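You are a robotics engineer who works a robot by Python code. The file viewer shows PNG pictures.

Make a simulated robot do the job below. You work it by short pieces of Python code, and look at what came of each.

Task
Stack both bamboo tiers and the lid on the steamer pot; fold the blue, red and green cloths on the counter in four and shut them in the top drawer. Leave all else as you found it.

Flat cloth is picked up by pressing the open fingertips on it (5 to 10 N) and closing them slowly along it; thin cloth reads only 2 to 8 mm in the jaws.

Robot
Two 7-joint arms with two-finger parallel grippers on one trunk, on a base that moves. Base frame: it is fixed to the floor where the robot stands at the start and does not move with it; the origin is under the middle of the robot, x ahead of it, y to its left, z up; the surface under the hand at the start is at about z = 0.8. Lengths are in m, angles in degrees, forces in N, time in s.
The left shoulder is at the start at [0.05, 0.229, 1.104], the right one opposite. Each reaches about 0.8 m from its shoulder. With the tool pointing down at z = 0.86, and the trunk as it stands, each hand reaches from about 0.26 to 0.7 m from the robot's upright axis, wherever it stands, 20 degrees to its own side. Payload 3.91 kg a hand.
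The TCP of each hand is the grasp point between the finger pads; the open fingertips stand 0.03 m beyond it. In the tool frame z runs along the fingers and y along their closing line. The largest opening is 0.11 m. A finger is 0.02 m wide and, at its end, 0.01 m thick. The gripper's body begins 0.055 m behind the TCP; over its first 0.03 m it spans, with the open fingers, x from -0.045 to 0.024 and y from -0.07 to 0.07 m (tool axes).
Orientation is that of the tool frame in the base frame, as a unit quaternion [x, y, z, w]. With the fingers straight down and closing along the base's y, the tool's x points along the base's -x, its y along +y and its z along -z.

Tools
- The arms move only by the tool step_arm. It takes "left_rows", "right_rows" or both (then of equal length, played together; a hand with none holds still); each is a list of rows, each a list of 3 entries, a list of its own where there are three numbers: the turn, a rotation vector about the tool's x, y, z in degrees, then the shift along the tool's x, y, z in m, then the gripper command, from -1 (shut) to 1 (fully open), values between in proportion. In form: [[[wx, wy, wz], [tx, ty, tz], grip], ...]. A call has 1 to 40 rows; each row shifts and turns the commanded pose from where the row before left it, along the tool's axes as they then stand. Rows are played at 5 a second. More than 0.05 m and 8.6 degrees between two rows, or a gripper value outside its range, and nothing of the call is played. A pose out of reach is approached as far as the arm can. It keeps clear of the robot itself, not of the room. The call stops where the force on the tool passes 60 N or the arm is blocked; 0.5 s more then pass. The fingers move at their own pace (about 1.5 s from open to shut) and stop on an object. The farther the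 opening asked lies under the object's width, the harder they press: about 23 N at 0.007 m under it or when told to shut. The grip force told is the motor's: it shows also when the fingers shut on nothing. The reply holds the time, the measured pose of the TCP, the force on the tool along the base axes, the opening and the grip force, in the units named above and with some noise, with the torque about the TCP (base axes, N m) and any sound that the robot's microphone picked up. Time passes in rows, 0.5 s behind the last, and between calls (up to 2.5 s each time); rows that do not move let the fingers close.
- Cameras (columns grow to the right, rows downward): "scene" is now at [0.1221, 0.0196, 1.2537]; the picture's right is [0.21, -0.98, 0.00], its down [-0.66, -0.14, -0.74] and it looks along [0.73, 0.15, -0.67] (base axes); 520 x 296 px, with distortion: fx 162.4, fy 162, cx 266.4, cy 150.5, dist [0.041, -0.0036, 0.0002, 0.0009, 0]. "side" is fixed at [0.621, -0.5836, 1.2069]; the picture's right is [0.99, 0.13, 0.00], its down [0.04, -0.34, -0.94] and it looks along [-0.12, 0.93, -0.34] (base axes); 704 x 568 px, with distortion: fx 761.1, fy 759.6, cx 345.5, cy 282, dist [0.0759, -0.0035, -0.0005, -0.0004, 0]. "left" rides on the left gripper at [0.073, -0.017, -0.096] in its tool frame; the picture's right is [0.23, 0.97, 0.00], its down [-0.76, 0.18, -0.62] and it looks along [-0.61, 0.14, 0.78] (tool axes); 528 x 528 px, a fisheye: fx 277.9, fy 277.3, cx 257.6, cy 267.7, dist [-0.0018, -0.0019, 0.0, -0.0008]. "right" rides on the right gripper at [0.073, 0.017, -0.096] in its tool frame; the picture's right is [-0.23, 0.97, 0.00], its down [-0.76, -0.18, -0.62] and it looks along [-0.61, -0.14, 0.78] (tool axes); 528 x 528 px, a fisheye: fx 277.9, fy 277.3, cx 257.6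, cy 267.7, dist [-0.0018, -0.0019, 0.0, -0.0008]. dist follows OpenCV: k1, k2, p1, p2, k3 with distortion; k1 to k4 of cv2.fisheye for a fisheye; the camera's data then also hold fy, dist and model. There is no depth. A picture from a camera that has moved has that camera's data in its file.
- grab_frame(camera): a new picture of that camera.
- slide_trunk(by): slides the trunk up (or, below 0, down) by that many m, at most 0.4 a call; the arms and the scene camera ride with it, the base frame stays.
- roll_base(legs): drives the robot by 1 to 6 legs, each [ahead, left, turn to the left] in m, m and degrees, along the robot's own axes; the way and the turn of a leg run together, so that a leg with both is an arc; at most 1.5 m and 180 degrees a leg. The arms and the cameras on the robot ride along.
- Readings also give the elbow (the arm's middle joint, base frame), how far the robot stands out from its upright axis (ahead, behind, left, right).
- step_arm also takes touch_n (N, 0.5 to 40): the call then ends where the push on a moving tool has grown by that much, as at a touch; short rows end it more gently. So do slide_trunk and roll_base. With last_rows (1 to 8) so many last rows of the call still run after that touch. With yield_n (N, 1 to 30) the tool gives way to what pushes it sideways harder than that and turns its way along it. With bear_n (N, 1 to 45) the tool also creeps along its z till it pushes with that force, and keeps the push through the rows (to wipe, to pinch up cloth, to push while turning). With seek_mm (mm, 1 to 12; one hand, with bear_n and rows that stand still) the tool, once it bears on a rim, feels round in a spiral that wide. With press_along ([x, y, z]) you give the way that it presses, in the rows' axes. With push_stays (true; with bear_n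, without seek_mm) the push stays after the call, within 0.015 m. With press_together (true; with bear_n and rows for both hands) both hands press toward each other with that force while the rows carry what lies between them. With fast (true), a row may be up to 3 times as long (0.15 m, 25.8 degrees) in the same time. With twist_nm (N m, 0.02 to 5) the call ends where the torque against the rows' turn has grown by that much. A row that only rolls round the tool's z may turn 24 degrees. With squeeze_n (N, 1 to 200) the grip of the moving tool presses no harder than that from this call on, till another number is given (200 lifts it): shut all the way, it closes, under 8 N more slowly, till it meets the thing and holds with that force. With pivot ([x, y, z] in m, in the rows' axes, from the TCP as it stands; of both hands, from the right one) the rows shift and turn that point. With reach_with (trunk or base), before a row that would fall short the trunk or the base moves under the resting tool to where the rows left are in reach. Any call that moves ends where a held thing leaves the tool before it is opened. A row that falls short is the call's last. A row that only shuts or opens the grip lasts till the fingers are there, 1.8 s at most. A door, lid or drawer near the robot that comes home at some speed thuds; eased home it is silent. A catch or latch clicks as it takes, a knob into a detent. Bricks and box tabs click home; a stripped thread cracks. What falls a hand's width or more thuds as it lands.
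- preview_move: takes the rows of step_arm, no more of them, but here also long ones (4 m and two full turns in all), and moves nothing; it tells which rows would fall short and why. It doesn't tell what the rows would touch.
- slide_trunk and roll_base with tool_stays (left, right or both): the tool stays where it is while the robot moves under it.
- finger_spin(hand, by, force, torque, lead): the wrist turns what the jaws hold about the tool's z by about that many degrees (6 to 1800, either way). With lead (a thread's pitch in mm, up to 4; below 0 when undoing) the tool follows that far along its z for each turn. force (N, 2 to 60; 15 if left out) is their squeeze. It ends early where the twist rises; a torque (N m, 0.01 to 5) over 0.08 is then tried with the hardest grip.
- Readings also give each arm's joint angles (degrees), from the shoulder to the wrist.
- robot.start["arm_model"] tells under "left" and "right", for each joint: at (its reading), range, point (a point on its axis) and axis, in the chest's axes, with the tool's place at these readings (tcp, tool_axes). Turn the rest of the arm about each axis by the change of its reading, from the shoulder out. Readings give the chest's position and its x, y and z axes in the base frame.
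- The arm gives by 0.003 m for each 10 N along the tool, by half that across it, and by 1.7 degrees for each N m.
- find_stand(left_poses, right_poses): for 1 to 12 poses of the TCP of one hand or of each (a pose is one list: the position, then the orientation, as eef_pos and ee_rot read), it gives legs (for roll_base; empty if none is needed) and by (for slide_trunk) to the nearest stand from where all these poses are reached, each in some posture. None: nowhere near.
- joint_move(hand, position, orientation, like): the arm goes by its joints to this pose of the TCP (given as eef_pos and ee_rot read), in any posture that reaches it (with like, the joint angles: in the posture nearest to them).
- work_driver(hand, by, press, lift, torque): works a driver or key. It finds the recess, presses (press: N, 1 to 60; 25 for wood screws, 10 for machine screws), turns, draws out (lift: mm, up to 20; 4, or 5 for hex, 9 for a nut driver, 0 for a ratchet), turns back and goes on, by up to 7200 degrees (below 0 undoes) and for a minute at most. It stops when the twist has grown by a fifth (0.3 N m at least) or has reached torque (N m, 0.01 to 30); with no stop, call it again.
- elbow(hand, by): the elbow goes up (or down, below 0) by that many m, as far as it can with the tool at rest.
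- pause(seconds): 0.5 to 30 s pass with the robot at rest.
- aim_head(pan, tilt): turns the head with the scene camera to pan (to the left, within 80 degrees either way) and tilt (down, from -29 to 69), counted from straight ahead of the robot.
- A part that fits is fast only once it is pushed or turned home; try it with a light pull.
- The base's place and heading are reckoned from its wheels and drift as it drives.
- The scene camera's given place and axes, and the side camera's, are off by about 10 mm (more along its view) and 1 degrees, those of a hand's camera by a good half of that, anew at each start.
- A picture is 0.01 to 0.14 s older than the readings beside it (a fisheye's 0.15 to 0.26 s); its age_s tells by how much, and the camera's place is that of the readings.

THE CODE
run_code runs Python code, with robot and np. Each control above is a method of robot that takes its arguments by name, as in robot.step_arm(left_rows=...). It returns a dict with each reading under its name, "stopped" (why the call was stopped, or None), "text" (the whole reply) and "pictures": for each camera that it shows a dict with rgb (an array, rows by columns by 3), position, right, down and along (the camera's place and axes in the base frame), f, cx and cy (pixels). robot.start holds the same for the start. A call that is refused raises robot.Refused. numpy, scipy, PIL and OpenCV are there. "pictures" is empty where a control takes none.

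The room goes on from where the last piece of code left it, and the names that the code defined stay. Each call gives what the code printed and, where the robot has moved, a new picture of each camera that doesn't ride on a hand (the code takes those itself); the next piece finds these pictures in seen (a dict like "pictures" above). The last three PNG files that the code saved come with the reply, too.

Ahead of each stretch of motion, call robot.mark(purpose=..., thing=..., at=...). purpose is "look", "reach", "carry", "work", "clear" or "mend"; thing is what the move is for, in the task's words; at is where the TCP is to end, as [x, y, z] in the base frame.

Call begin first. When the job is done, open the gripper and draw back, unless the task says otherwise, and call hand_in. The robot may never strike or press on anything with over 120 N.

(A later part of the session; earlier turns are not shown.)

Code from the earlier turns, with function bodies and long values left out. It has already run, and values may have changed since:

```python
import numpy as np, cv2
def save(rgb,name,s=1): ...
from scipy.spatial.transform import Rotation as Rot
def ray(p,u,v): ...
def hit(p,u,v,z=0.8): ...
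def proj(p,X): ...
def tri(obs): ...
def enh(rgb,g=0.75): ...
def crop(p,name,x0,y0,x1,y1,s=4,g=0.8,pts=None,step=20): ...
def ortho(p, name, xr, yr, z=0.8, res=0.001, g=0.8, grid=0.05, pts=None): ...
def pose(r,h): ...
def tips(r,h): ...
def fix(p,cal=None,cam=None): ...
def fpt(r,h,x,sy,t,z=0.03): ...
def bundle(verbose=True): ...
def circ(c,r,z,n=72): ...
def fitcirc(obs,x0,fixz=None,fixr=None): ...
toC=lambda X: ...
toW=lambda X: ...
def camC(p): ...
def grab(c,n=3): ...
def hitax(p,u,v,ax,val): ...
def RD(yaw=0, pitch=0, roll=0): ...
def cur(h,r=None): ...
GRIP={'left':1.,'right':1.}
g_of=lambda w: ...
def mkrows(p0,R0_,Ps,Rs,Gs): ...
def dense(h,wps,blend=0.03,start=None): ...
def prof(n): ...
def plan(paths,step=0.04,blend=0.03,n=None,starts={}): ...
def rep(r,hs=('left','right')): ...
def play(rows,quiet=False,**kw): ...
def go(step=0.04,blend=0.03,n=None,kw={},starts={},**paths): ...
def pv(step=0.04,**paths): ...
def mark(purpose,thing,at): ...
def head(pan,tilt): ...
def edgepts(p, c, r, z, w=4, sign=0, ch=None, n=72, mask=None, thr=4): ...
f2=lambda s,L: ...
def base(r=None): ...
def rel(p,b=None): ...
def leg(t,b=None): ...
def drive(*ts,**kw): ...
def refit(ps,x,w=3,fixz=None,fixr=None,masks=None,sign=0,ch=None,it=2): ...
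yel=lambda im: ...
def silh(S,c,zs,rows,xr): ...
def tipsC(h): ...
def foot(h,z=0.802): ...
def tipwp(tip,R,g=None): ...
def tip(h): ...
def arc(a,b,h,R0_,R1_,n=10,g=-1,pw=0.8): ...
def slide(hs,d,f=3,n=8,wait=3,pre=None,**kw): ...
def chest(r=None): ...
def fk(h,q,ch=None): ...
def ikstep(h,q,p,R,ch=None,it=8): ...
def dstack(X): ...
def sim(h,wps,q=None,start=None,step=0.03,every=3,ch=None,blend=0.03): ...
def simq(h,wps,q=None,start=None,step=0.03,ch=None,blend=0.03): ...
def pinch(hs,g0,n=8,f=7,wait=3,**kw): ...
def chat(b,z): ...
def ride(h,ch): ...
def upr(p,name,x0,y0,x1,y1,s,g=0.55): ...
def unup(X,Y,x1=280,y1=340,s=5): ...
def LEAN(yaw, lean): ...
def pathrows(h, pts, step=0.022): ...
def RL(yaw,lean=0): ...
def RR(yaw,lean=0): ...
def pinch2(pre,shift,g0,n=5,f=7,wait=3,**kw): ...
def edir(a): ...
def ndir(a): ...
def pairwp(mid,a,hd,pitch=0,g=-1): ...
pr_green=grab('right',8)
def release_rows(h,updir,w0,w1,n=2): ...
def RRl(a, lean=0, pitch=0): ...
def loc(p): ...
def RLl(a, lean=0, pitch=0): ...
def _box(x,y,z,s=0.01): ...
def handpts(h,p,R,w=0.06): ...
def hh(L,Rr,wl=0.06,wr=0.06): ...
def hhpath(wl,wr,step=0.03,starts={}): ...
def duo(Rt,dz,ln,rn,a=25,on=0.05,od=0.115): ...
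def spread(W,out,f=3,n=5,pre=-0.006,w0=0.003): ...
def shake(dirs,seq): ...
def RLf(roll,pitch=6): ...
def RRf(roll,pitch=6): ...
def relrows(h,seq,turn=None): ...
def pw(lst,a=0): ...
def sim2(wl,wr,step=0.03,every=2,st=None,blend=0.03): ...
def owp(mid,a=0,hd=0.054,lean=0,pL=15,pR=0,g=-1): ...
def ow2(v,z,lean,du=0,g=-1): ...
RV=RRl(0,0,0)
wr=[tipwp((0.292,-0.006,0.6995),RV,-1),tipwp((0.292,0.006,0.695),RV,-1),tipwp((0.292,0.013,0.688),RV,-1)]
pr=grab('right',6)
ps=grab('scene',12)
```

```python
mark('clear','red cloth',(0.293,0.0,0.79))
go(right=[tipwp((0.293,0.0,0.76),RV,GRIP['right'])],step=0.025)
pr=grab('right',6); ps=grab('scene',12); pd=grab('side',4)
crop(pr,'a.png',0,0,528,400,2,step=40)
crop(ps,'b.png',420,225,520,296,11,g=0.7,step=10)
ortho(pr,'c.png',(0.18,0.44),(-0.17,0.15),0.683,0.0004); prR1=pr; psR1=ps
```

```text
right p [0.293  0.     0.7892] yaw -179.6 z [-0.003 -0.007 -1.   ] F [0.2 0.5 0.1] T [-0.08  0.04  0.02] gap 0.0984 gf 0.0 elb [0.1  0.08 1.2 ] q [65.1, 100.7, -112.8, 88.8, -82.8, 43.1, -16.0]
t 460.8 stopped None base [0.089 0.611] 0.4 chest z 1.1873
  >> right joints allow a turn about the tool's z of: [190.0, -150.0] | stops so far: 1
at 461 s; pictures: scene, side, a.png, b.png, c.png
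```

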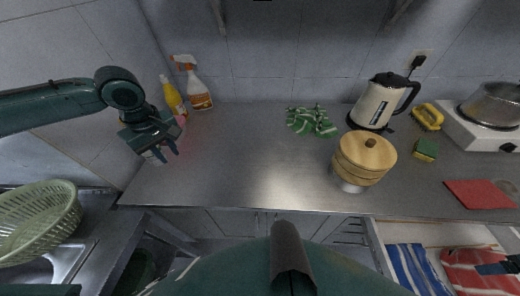

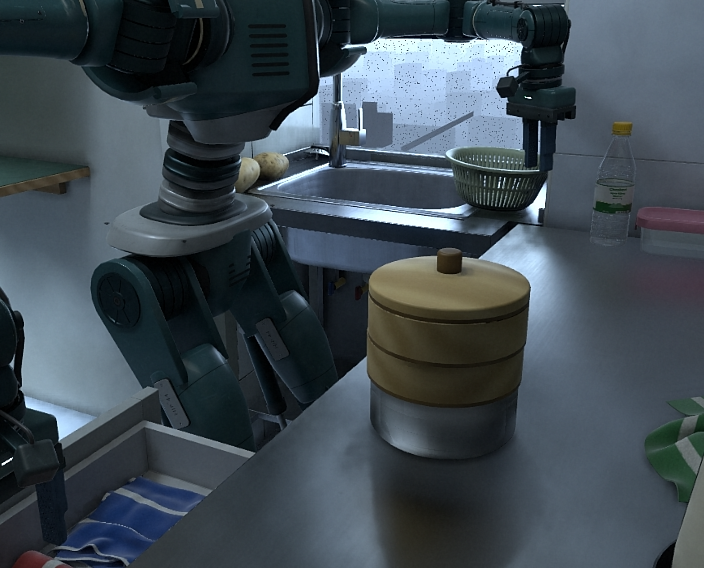

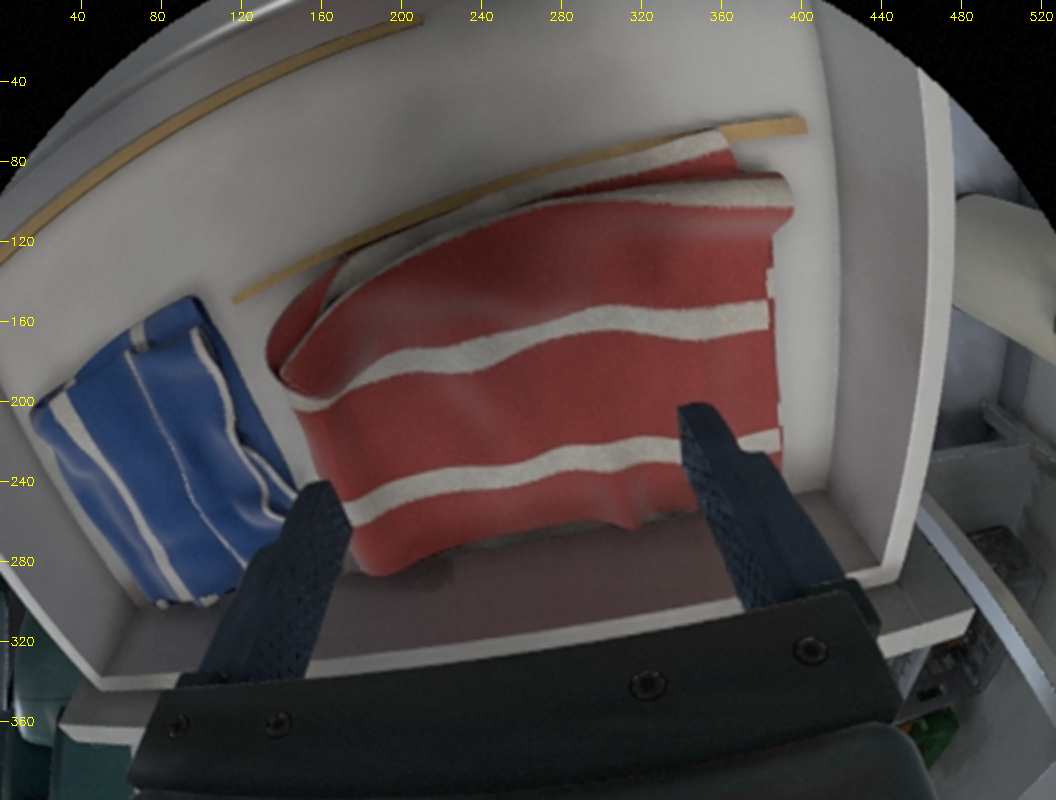

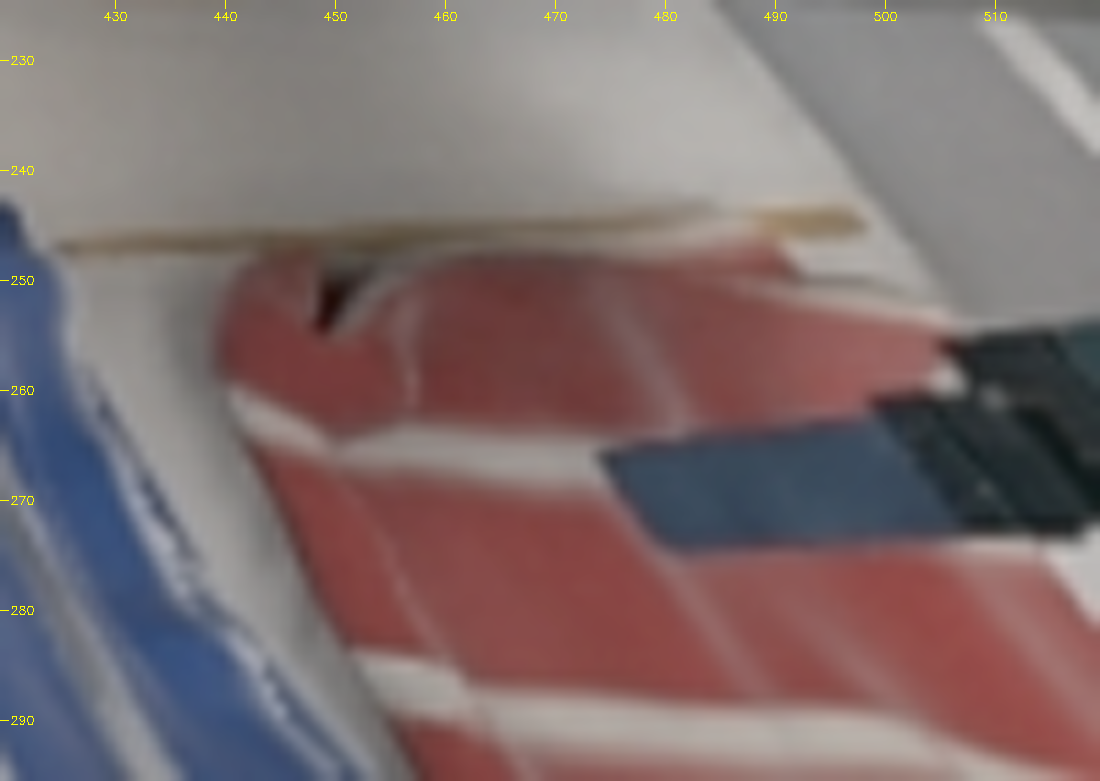

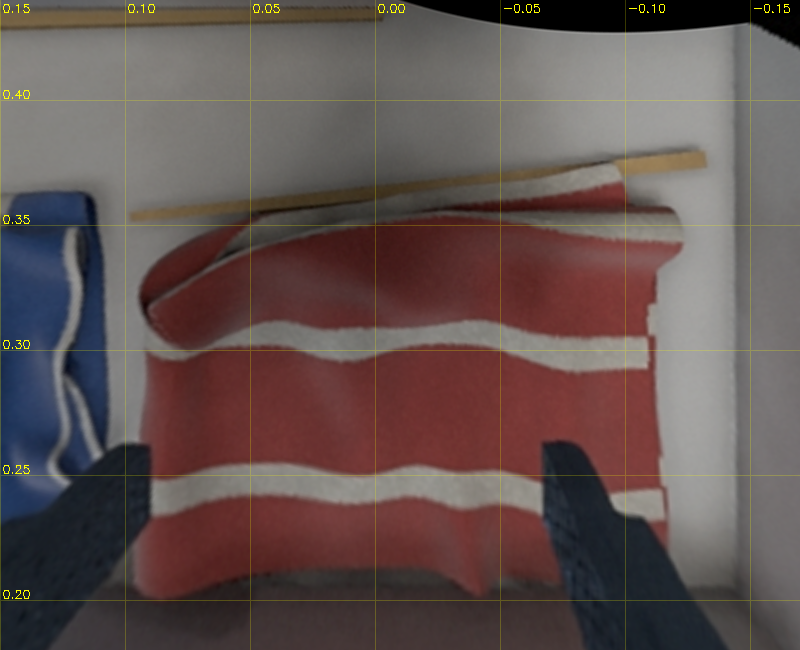

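```python
print(tri([(prR1,141,186),(psR1,449.5,255)]))
print(tri([(prR1,173,127),(psR1,448.5,247.5)]))
print(tri([(prR1,396,104),(psR1,507,255.5)]))
crop(pd,'a.png',0,500,140,568,7,g=0.6,step=10)
crop(prR1,'b.png',120,100,240,230,7,g=0.7,step=10)
```

```text
(array([0.32749941, 0.06964987, 0.72117559]), [array([-0.3, -0.4]), array([0.1, 0.1])])
(array([0.354502  , 0.04045618, 0.70071118]), [array([1.3, 2.1]), array([-0.5, -0.6])])
(array([ 0.34329319, -0.11397856,  0.70289169]), [array([2. , 2.7]), array([-1.3, -0.7])])
at 461 s; pictures: a.png, b.png
```

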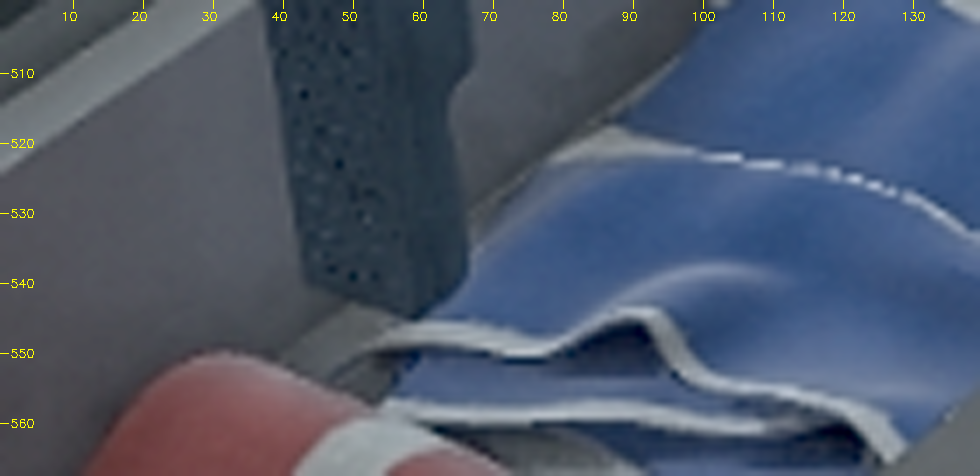

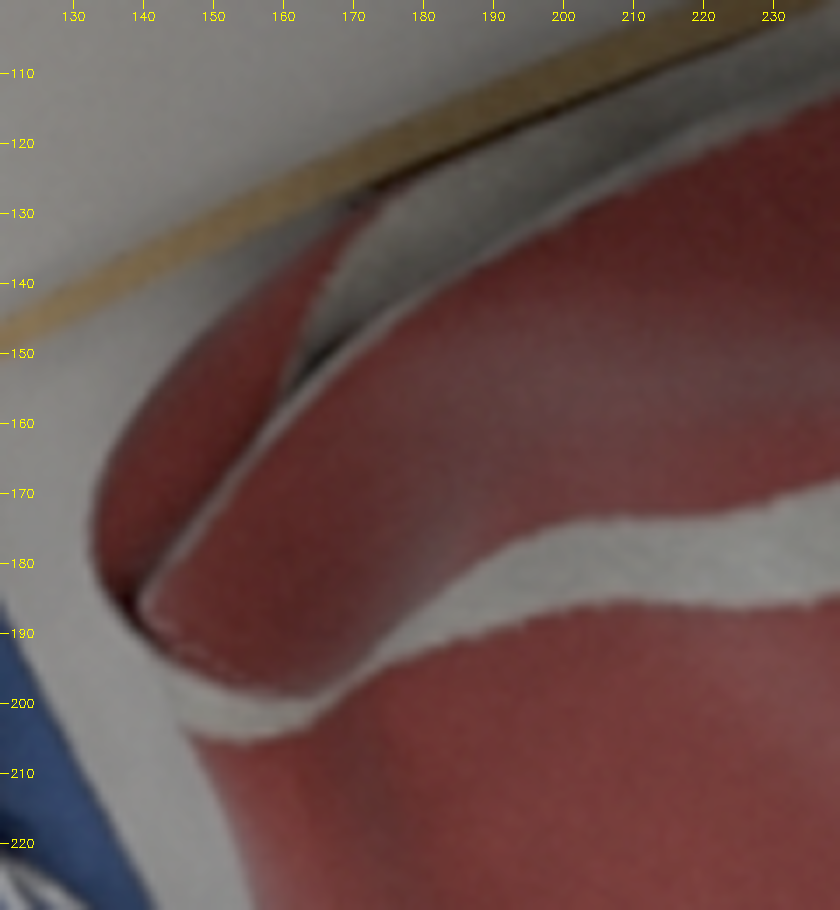

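```python
g=GRIP['right']
wr=[tipwp((0.292,0.007,0.712),RRl(0,0,8),g),tipwp((0.306,0.007,0.699),RRl(0,0,12),g),tipwp((0.336,0.007,0.695),RRl(0,0,14),g),tipwp((0.340,0.007,0.693),RRl(0,0,14),g)]
pv(right=wr,step=0.015)
mark('work','red cloth',wr[-1][0])
go(right=wr,step=0.015,blend=0.006)
pr=grab('right',6); ps=grab('scene',8)
crop(pr,'a.png',0,0,528,400,2,step=40)
crop(ps,'b.png',420,225,520,296,11,g=0.7,step=10)
```

```text
9 rows: every row is in reach
right p [0.3337 0.0064 0.7214] yaw -179.9 z [ 0.241  0.007 -0.971] F [0.1 0.9 0.4] T [-0.09  0.04  0.  ] gap 0.0984 gf 0.1 elb [0.16 0.08 1.17] q [63.1, 88.6, -126.3, 78.9, -51.5, 16.6, -38.6]
t 462.9 stopped None base [0.089 0.611] 0.4 chest z 1.1873
  >> right joints allow a turn about the tool's z of: [210.0, -130.0] | stops so far: 1
at 463 s; pictures: scene, side, a.png, b.png
```

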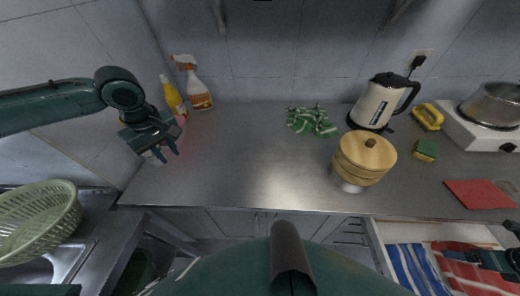

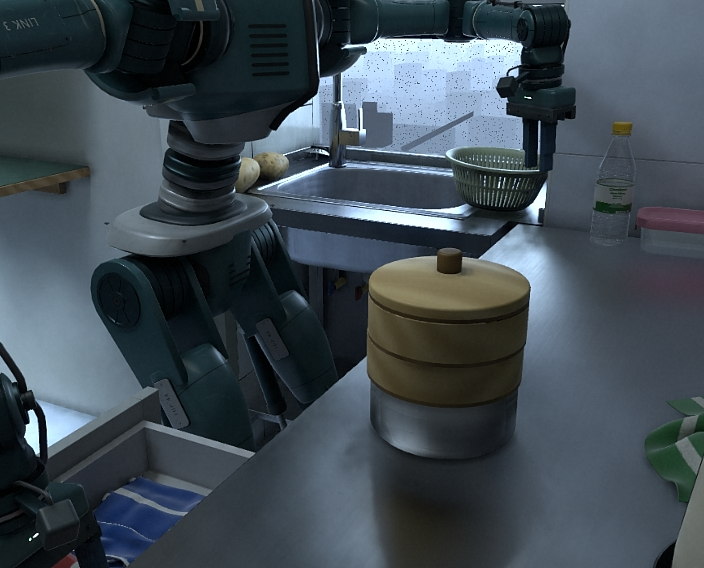

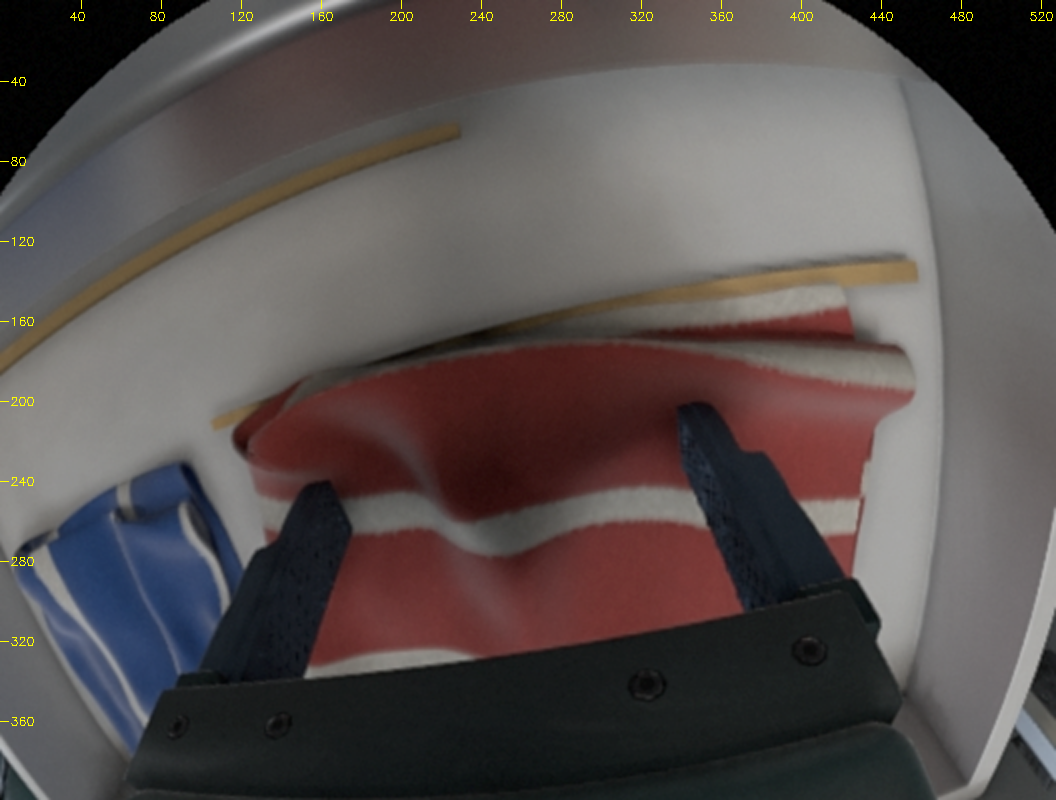

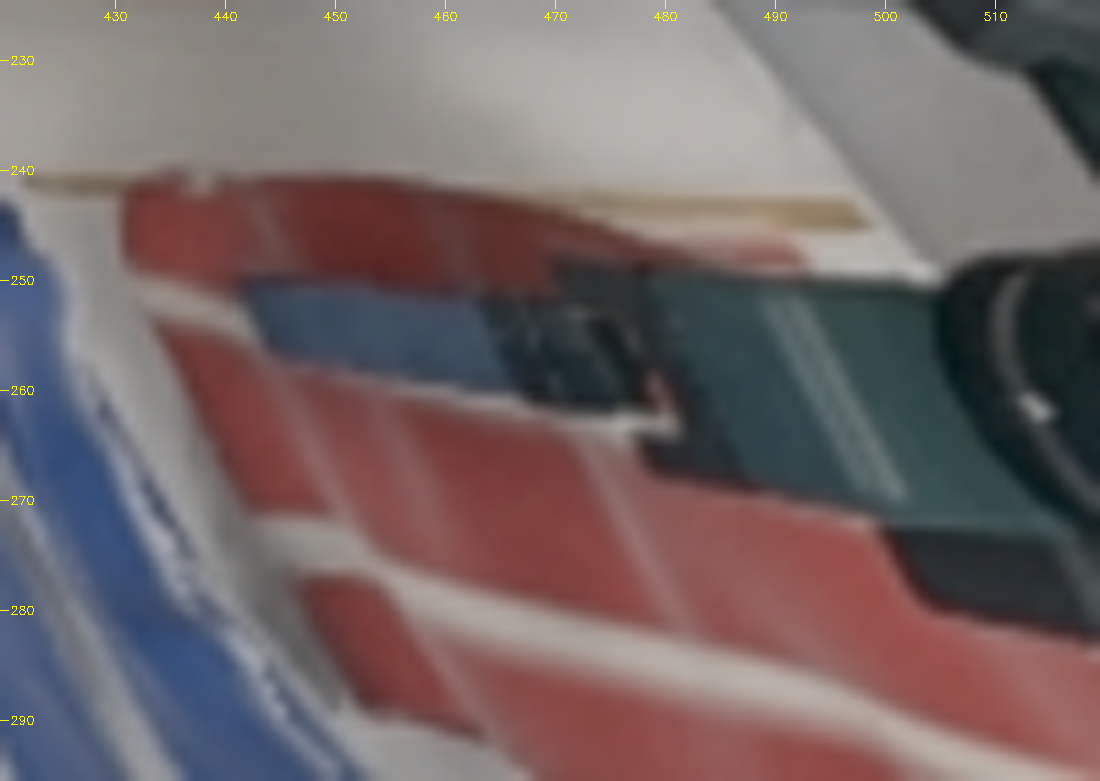

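```python
wr=[tipwp((0.336,0.007,0.73),RRl(0,0,14),g),tipwp((0.31,0.02,0.79),RRl(0,0,6),g)]
mark('clear','red cloth',wr[-1][0])
go(right=wr,step=0.025,blend=0.01)
pr=grab('right',6); ps=grab('scene',12); pd=grab('side',4)
crop(pr,'a.png',0,0,528,400,2,step=40)
crop(ps,'b.png',410,225,520,296,10,g=0.7,step=10)
ortho(pr,'c.png',(0.18,0.46),(-0.17,0.27),0.683,0.0004); prR2=pr; psR2=ps
```

```text
right p [0.3061 0.0206 0.8197] yaw 179.6 z [ 0.103  0.002 -0.995] F [0.6 0.5 0.1] T [-0.07  0.07  0.01] gap 0.0984 gf 0.0 elb [0.08 0.08 1.21] q [62.9, 106.4, -106.7, 97.4, -85.0, 40.9, -12.3]
t 464.8 stopped None base [0.089 0.611] 0.4 chest z 1.1873
  >> right joints allow a turn about the tool's z of: [180.0, -160.0] | stops so far: 1
at 465 s; pictures: scene, side, a.png, b.png, c.png
```

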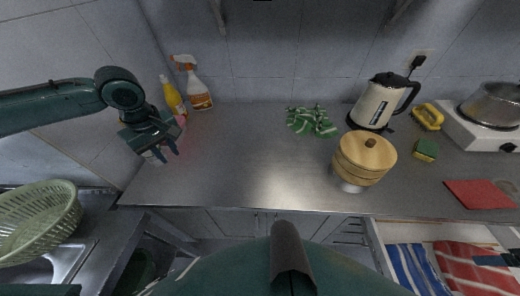

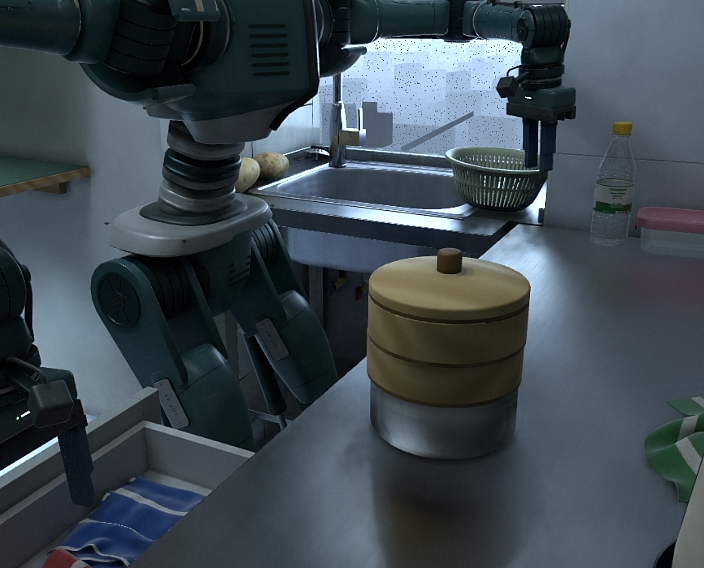

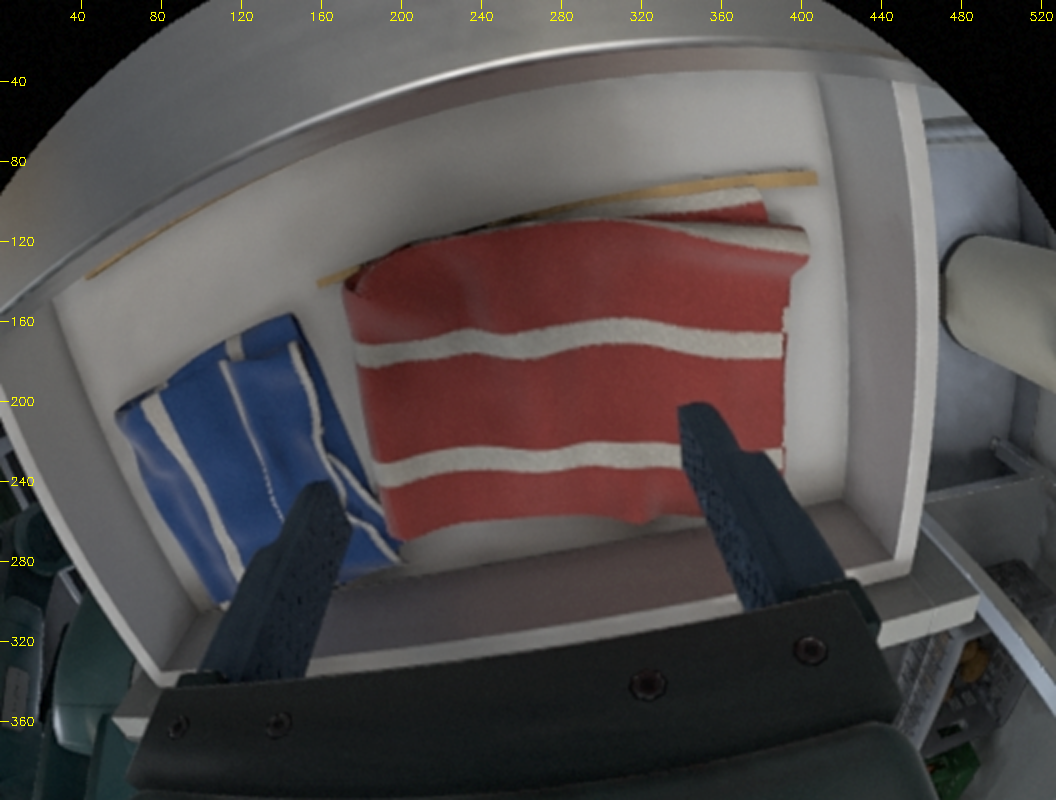

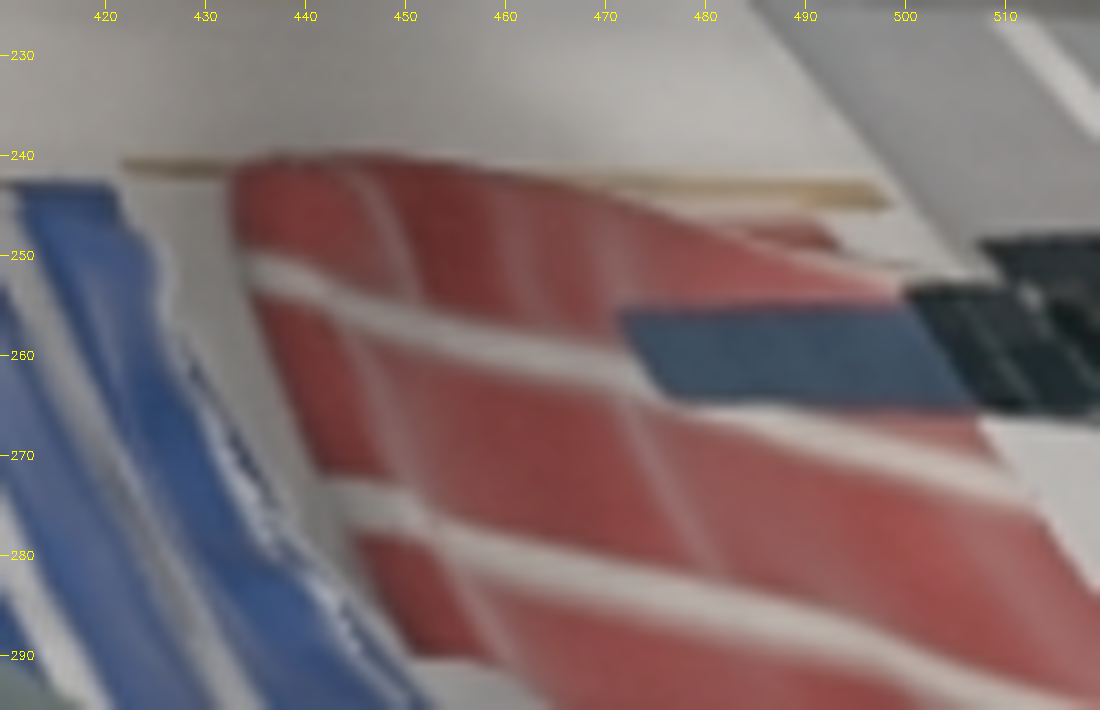

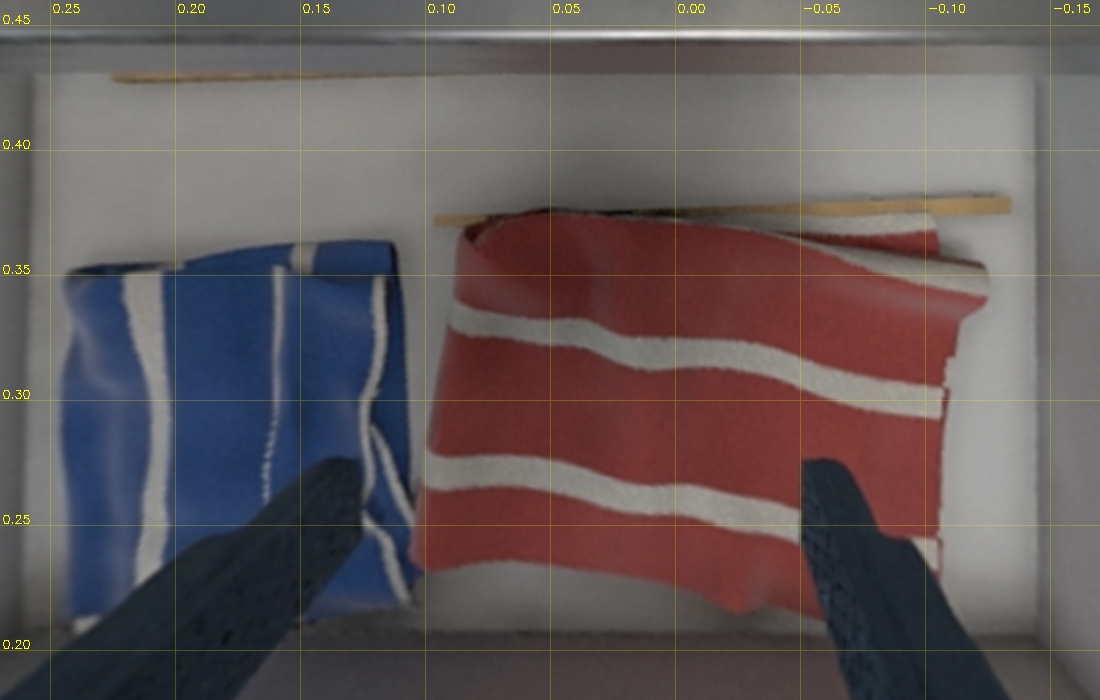

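```python
ortho(pr_green,'a.png',(0.68,1.04),(0.26,0.62),0.805,0.0004,g=0.6)
ortho(psR2,'b.png',(0.68,1.04),(0.26,0.62),0.805,0.0005,g=0.7)
print(pr_green['position'])
crop(pr_green,'c.png',290,80,528,320,4,g=0.6)
```

```text
[0.66108815 0.64255749 1.06649584]
at 465 s; pictures: a.png, b.png, c.png
```

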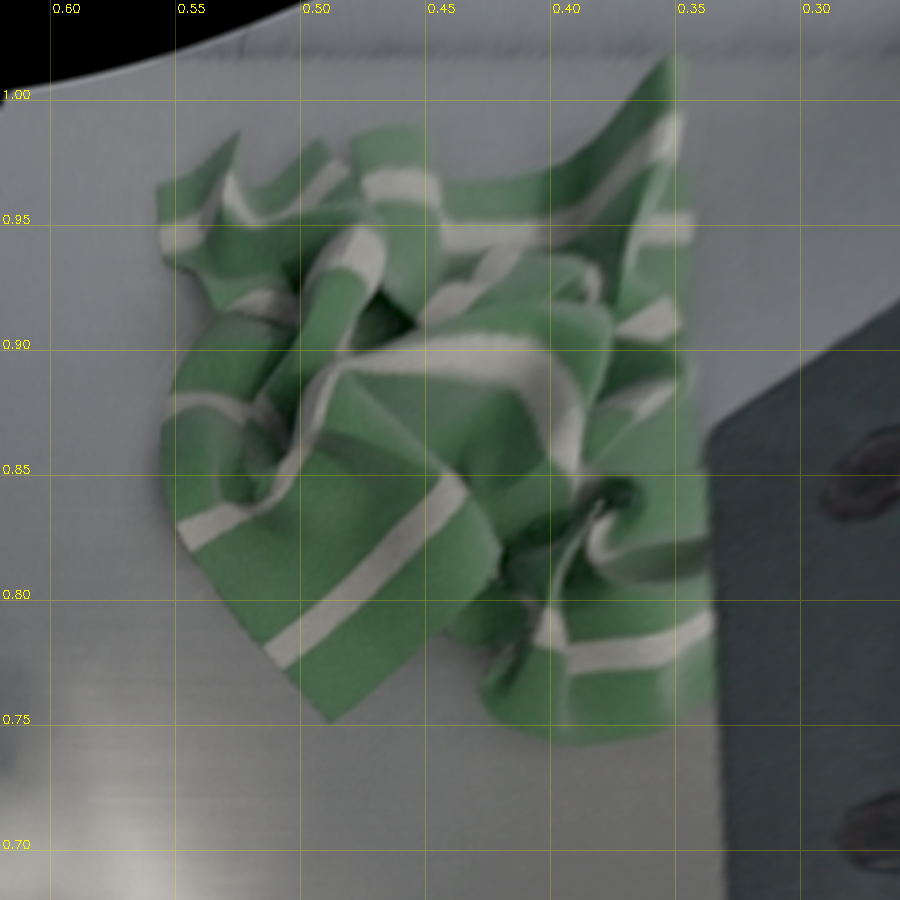

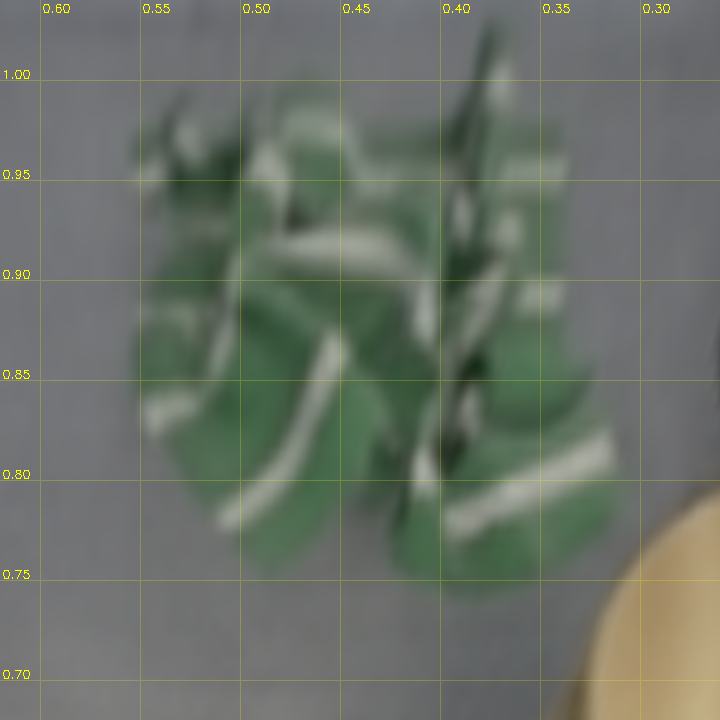

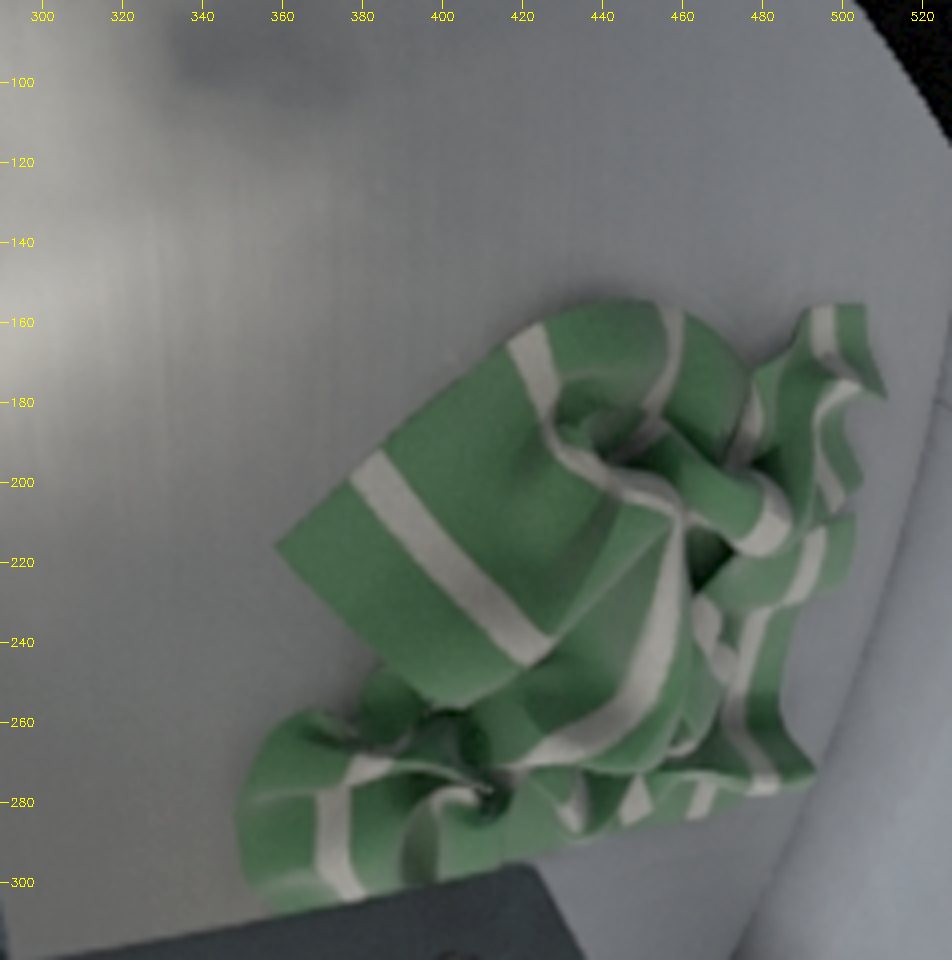

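```python
def route(pitch,roll,tipu=0.775,tipv=0.487):
    RG_=RD(-90,pitch,roll)
    return [tipwp((0.33,0.13,0.93),RD(-165,3),g_of(0.07)),tipwp((0.385,0.33,1.0),RD(-135,3),g_of(0.04)),tipwp((0.47,0.53,1.0),RD(-105,8),g_of(0.01)),tipwp((0.63,0.56,0.94),RD(-90,20,roll/2),-1),tipwp((tipu-0.012,tipv+0.012,0.86),RG_,-1),tipwp((tipu,tipv,0.808),RG_,-1)],RG_
for pitch,roll in [(25,0),(30,0),(35,0),(30,-10),(25,-10)]:
    wr,RG_=route(pitch,roll); print(pitch,roll)
    q,s=sim('right',wr,every=0,step=0.035); print(np.round(q), np.round(fk('right',q,None)[2][3],3))
    q2,s2=sim('right',[tipwp((0.478,0.90,0.808),RG_,-1)],q=q,start=s,every=0); print(np.round(q2))
```

```text
25 0
right min arm-stack 0.023 hand-stack 0.072 max err 0.000
[  69.   11.  -83.   44. -122.   57.  -51.] [0.427 0.344 1.08 ]
right min arm-stack 0.024 hand-stack 0.075 max err 0.065
[  62.  -20.  -96.   70. -141.   80.    5.]
30 0
right min arm-stack 0.013 hand-stack 0.068 max err 0.000
[  68.   15.  -85.   51. -128.   54.  -43.] [0.422 0.327 1.075]
right min arm-stack 0.014 hand-stack 0.071 max err 0.067
[  60.  -20.  -97.   72. -148.   81.    7.]
35 0
right min arm-stack 0.003 hand-stack 0.064 max err 0.000
[  67.   17.  -86.   56. -136.   51.  -36.] [0.418 0.313 1.07 ]
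right min arm-stack 0.004 hand-stack 0.067 max err 0.068
[  57.  -20.  -98.   74. -155.   82.    8.]
30 -10
right min arm-stack 0.028 hand-stack 0.085 max err 0.000
[  70.    8.  -90.   45. -133.   60.  -36.] [0.43  0.361 1.082]
right min arm-stack 0.030 hand-stack 0.088 max err 0.093
[  63.  -20.  -99.   73. -143.   85.    9.]
25 -10
right min arm-stack 0.039 hand-stack 0.086 max err 0.000
[  71.    5.  -88.   37. -127.   62.  -44.] [0.433 0.381 1.086]
right min arm-stack 0.040 hand-stack 0.092 max err 0.090
[  64.  -21.  -98.   70. -137.   84.    7.]
at 465 s; pictures: none, as the robot has not moved
```

```python
def RA(az,lean,yaw):
    # fingers lean toward azimuth az by lean; yaw is the hand's yaw before leaning
    ax=np.array([np.sin(np.radians(az)),-np.cos(np.radians(az)),0])
    return Rot.from_rotvec(ax*np.radians(lean)).as_matrix()@RD(yaw)
print(RA(-29,40,61)[:,2])
for az,lean,yaw in [(-29,36,61),(-29,40,61),(-29,43,61),(-29,45,90),(-29,48,120),(-29,50,151)]:
    R_=RA(az,lean,yaw); T=np.array([0.775,0.487,0.808])
    wl=[tipwp((0.62,0.70,0.93),RA(az,lean*0.6,yaw),-1),tipwp(T+[-0.015,0.012,0.04],R_,-1),tipwp(T,R_,-1)]
    hp=handpts('left',wl[-1][0],R_,0.0); d=(hp-wl[-1][0])@R_[:,2]
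    print(az,lean,yaw,'body low %.3f'%hp[d<-0.054][:,2].min())
    q,s=sim('left',wl,every=0,step=0.035); print(np.round(q), np.round(fk('left',q,None)[2][3],3))
    q2,s2=sim('left',[tipwp((0.472,0.92,0.808),R_,-1)],q=q,start=s,every=0); print(np.round(q2),np.round(fk('left',q2,None)[2][3],3))
    r=robot.preview_move(left_rows=plan({'left':wl},0.045)['left']); print(r['text'])
print(robot.start['arm_model']['left'])
```

```text
[ 0.56219471 -0.31162962 -0.76604444]
-29 36 61 body low 0.836
left min arm-stack 0.115 hand-stack 0.071 max err 0.021
[ 67. -20. -81.  15.  60. -37. 103.] [0.401 0.718 1.08 ]
left min arm-stack 0.119 hand-stack 0.075 max err 0.014
[ 34.  84. -76. 122.  38. -26. 124.] [0.17  1.151 1.149]
left hand would fall short: row 14, 15 (row 14: joint 2 at its end (1 is at the shoulder); short by 0.017 m and 0.0 degrees; the last pose is in reach with the trunk moved by -0.1 m; with reach_with the robot looks for a place from which the rows are in reach)
-29 40 61 body low 0.828
left min arm-stack 0.114 hand-stack 0.071 max err 0.013
[ 66. -21. -80.  13.  58. -32. 102.] [0.398 0.715 1.076]
left min arm-stack 0.118 hand-stack 0.075 max err 0.006
[ 29.  85. -73. 122.  28. -21. 132.] [0.165 1.151 1.15 ]
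left hand would fall short: row 13, 14 (row 13: joint 2 at its end (1 is at the shoulder); short by 0.005 m and 0.0 degrees; the last pose is in reach with the trunk moved by -0.05 m; with reach_with the robot looks for a place from which the rows are in reach)
-29 43 61 body low 0.822
left min arm-stack 0.114 hand-stack 0.070 max err 0.008
[ 65. -23. -78.   9.  58. -28. 100.] [0.393 0.706 1.075]
left min arm-stack 0.118 hand-stack 0.074 max err 0.000
[ 44.  86. -91. 122.  12. -17. 148.] [0.167 1.152 1.156]
left hand would fall short: row 14 (row 14: joint 2 at its end (1 is at the shoulder); short by 0.012 m and 0.0 degrees; the last pose is in reach with the trunk moved by -0.05 m; with reach_with the robot looks for a place from which the rows are in reach)
-29 45 90 body low 0.809
left min arm-stack 0.115 hand-stack 0.073 max err 0.010
[ 64. -18. -80.  18.  51. -28. 138.] [0.4   0.73  1.065]
left min arm-stack 0.119 hand-stack 0.075 max err 0.000
[ -0.  84. -46. 121.  13. -16. 172.] [0.151 1.151 1.143]
left hand would fall short: row 15 (row 15: joint 2 at its end (1 is at the shoulder); short by 0.007 m and 0.0 degrees; the last pose is in reach with the trunk moved by -0.05 m; with reach_with the robot looks for a place from which the rows are in reach)
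-29 48 120 body low 0.809
left min arm-stack 0.115 hand-stack 0.093 max err 0.001
[ 64. -21. -83.  12.  56. -22. 165.] [0.393 0.713 1.066]
left min arm-stack 0.120 hand-stack 0.097 max err 0.000
[-32.  74. -10. 120.  34. -16. 172.] [0.107 1.141 1.101]
left hand would fall short: row 18 (row 18: the arm is stretched; short by 0.007 m and 0.0 degrees; the last pose is in reach with the trunk moved by -0.05 m; with reach_with the robot looks for a place from which the rows are in reach)
-29 50 151 body low 0.828
left min arm-stack 0.139 hand-stack 0.095 max err 0.014
[ 51. -20. -23.  27.  14. -29. 172.] [0.373 0.73  1.019]
left min arm-stack 0.140 hand-stack 0.100 max err 0.011
[-28.  26.  17. 120.  60. -53. 142.] [0.025 0.987 0.936]
left hand would fall short: row 19, 20, 21, 22 (row 19: the arm would meet the robot's body; short by 0.005 m and 0.0 degrees; another posture of the arm reaches the last pose; with reach_with the robot looks for a place from which the rows are in reach)
{'at': [91.01, 56.27, -83.14, 102.39, 92.23, -97.29, 46.47], 'range': [[-66.0, 170.0], [-23.0, 147.0], [-147.0, 147.0], [2.0, 144.0], [-164.0, 164.0], [-115.0, 115.0], [-172.0, 172.0]], 'point': [[0.05, 0.1646, 0.0], [0.05, 0.229, 0.0], [0.1016, 0.3063, 0.0009], [0.2386, 0.4758, 0.0057], [0.3187, 0.4209, 0.0189], [0.4585, 0.2746, 0.0451], [0.4586, 0.2745, -0.0099]], 'axis': [[0.0, -1.0, 0.0], [-0.0177, 0.0, 0.9998], [-0.5551, -0.8317, -0.0098], [0.1169, -0.0663, -0.9909], [-0.6852, 0.7168, -0.1288], [-0.7229, -0.691, 0.0002], [-0.0013, 0.0016, 1.0]], 'slides': [False, False, False, False, False, False, False], 'tcp': [0.4588, 0.2743, -0.1449], 'tool_axes': [[-1.0, -0.0032, -0.0013], [-0.0032, 1.0, -0.0016], [0.0013, -0.0016, -1.0]]}
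at 465 s; pictures: scene, side
```

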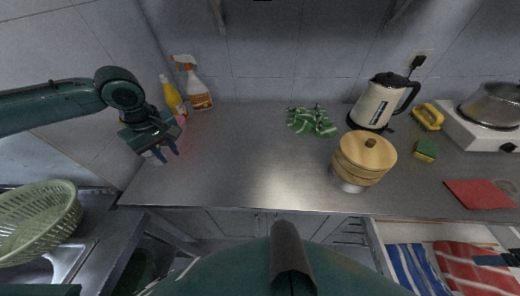

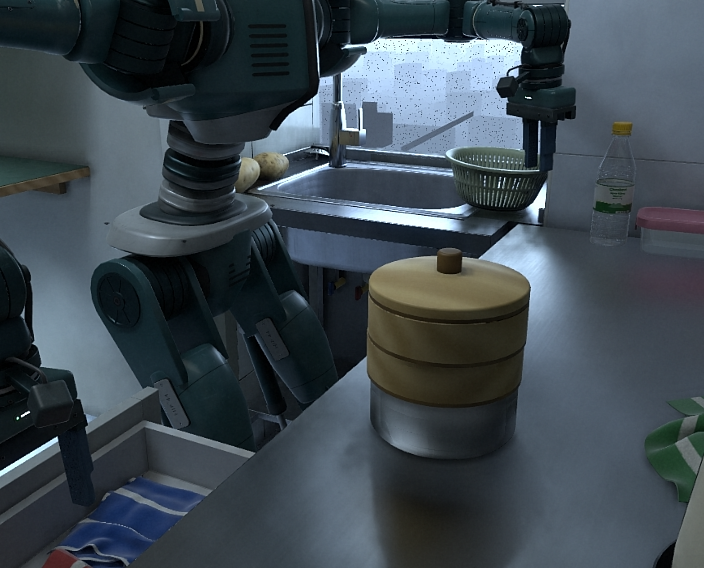

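```python
def dstack2(P):
    P=np.atleast_2d(P); r=np.hypot(P[:,0]-0.553,P[:,1]-0.332)
    return np.minimum(np.hypot(np.maximum(r-0.078,0),np.maximum(P[:,2]-0.96,0)),np.hypot(np.maximum(r-0.013,0),np.maximum(P[:,2]-0.99,0)))
for pitch,roll in [(25,0),(30,0),(30,-10),(25,-10),(22,-6)]:
    wr,RG_=route(pitch,roll)
    q,s=sim('right',wr,every=0,step=0.035); P=fk('right',q,None)[2]
    print(pitch,roll,np.round(q),'axis-stack %.3f'%dstack2(np.linspace(P[3],P[5],30)).min(),'elbow %.3f'%dstack2(P[3])[0],np.round(P[5],3))
    for e in [(0.56,0.74),(0.53,0.77),(0.50,0.80)]:
        r=robot.preview_move(right_rows=plan({'right':wr+[tipwp((e[0],e[1],0.808),RG_,-1)]},0.048)['right'][:40]); print('   ',e,r['text'][:200])
```

```text
right min arm-stack 0.023 hand-stack 0.072 max err 0.000
25 0 [  69.   11.  -83.   44. -122.   57.  -51.] axis-stack 0.080 elbow 0.129 [0.682 0.487 1.007]
    (0.56, 0.74) every row is in reach
    (0.53, 0.77) every row is in reach
    (0.5, 0.8) every row is in reach
right min arm-stack 0.013 hand-stack 0.068 max err 0.000
30 0 [  68.   15.  -85.   51. -128.   54.  -43.] axis-stack 0.070 elbow 0.126 [0.665 0.487 0.999]
    (0.56, 0.74) every row is in reach
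    (0.53, 0.77) every row is in reach
    (0.5, 0.8) every row is in reach
right min arm-stack 0.028 hand-stack 0.085 max err 0.000
30 -10 [  70.    8.  -90.   45. -133.   60.  -36.] axis-stack 0.085 elbow 0.131 [0.667 0.525 0.996]
    (0.56, 0.74) every row is in reach
    (0.53, 0.77) every row is in reach
    (0.5, 0.8) right hand would fall short: row 31, 32 (row 31: the arm would meet the robot's body; short by 0.013 m and 0.0 degrees; no clear posture reaches the last pose from here; it does with the base 0.071 m 
right min arm-stack 0.039 hand-stack 0.086 max err 0.000
25 -10 [  71.    5.  -88.   37. -127.   62.  -44.] axis-stack 0.096 elbow 0.136 [0.684 0.525 1.004]
    (0.56, 0.74) every row is in reach
    (0.53, 0.77) every row is in reach
    (0.5, 0.8) right hand would fall short: row 31, 32 (row 31: joint 2 at its end (1 is at the shoulder); short by 0.011 m and 0.0 degrees; no clear posture reaches the last pose from here; it does with the base 0.
right min arm-stack 0.039 hand-stack 0.085 max err 0.000
22 -6 [  71.    5.  -85.   34. -122.   61.  -52.] axis-stack 0.096 elbow 0.137 [0.693 0.51  1.011]
    (0.56, 0.74) every row is in reach
    (0.53, 0.77) every row is in reach
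    (0.5, 0.8) right hand would fall short: row 32 (row 32: the arm would meet the robot's body; short by 0.004 m and 0.0 degrees; the last pose is in reach with the trunk moved by -0.05 m; with reach_with the robot
at 465 s; pictures: scene, side
```

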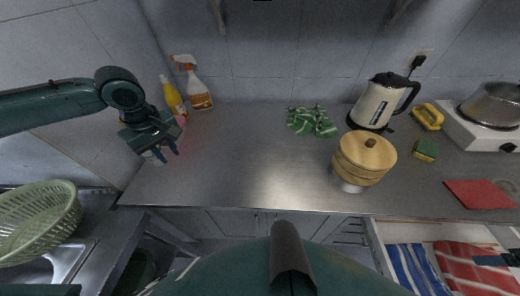

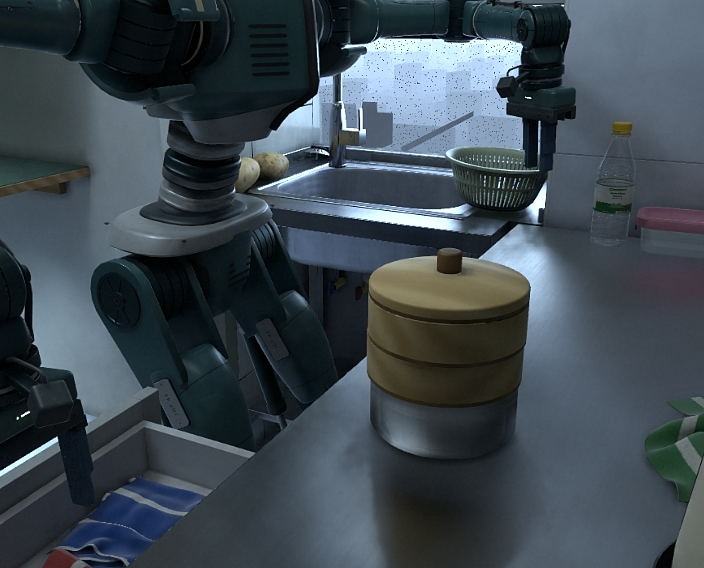

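```python
RG_=RA(-13,26,-103)
wr=[tipwp((0.33,0.13,0.93),RD(-165,3),g_of(0.07)),tipwp((0.385,0.33,1.0),RD(-138,3),g_of(0.04)),tipwp((0.47,0.53,1.0),RD(-115,8),g_of(0.01)),tipwp((0.63,0.555,0.94),RA(-8,20,-105),-1),tipwp((0.762,0.497,0.865),RG_,-1),tipwp((0.772,0.489,0.84),RG_,-1)]
q,s=sim('right',wr,every=4,step=0.04); pv(right=wr)
mark('reach','green cloth',tipwp((0.775,0.487,0.808),RG_)[0])
go(right=wr,step=0.04)
pr=grab('right',6); pd=grab('side',4)
crop(pr,'a.png',0,0,528,400,2,step=40)
ortho(pr,'b.png',(0.68,1.04),(0.26,0.62),0.803,0.0004,g=0.6,pts=foot('right'))
```

```text
4 [0.321 0.092 0.911] elb [0.04 0.1  1.24] q [ 64 115 -91 118 -92  59  -6] err 0.000 arm-stack 0.245 hand-stack 0.177
8 [0.352 0.215 0.99 ] elb [0.07 0.08 1.22] q [ 67 107 -73 136 -90  79   4] err 0.000 arm-stack 0.217 hand-stack 0.147
12 [0.394 0.357 1.03 ] elb [0.25 0.1  1.16] q [ 73  73 -63 140 -89  99  21] err 0.000 arm-stack 0.218 hand-stack 0.089
16 [0.454 0.5   1.03 ] elb [0.39 0.21 1.14] q [ 78  37 -71 126 -99 105  23] err 0.000 arm-stack 0.145 hand-stack 0.122
20 [0.579 0.549 0.985] elb [0.42 0.28 1.13] q [  78   25  -80  100 -116   95    0] err 0.000 arm-stack 0.111 hand-stack 0.113
24 [0.709 0.517 0.916] elb [0.43 0.31 1.11] q [  76   18  -85   69 -125   76  -21] err 0.000 arm-stack 0.077 hand-stack 0.091
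27 [0.759 0.492 0.867] elb [0.43 0.35 1.1 ] q [  73   11  -85   48 -126   64  -32] err 0.000 arm-stack 0.051 hand-stack 0.090
right min arm-stack 0.051 hand-stack 0.085 max err 0.000
27 rows: every row is in reach
right p [0.7588 0.4932 0.8656] yaw -102.7 z [ 0.427 -0.104 -0.898] F [0.2 1.2 0.3] T [-0.11  0.02 -0.05] gap 0.0 gf 18.2 elb [0.44 0.35 1.1 ] q [73.8, 10.9, -88.6, 48.0, -123.7, 63.2, -31.3]
t 470.6 stopped None base [0.089 0.611] 0.4 chest z 1.1871
  >> right joints allow a turn about the tool's z of: [220.0, -140.0] | stops so far: 1
at 471 s; pictures: scene, side, a.png, b.png
```

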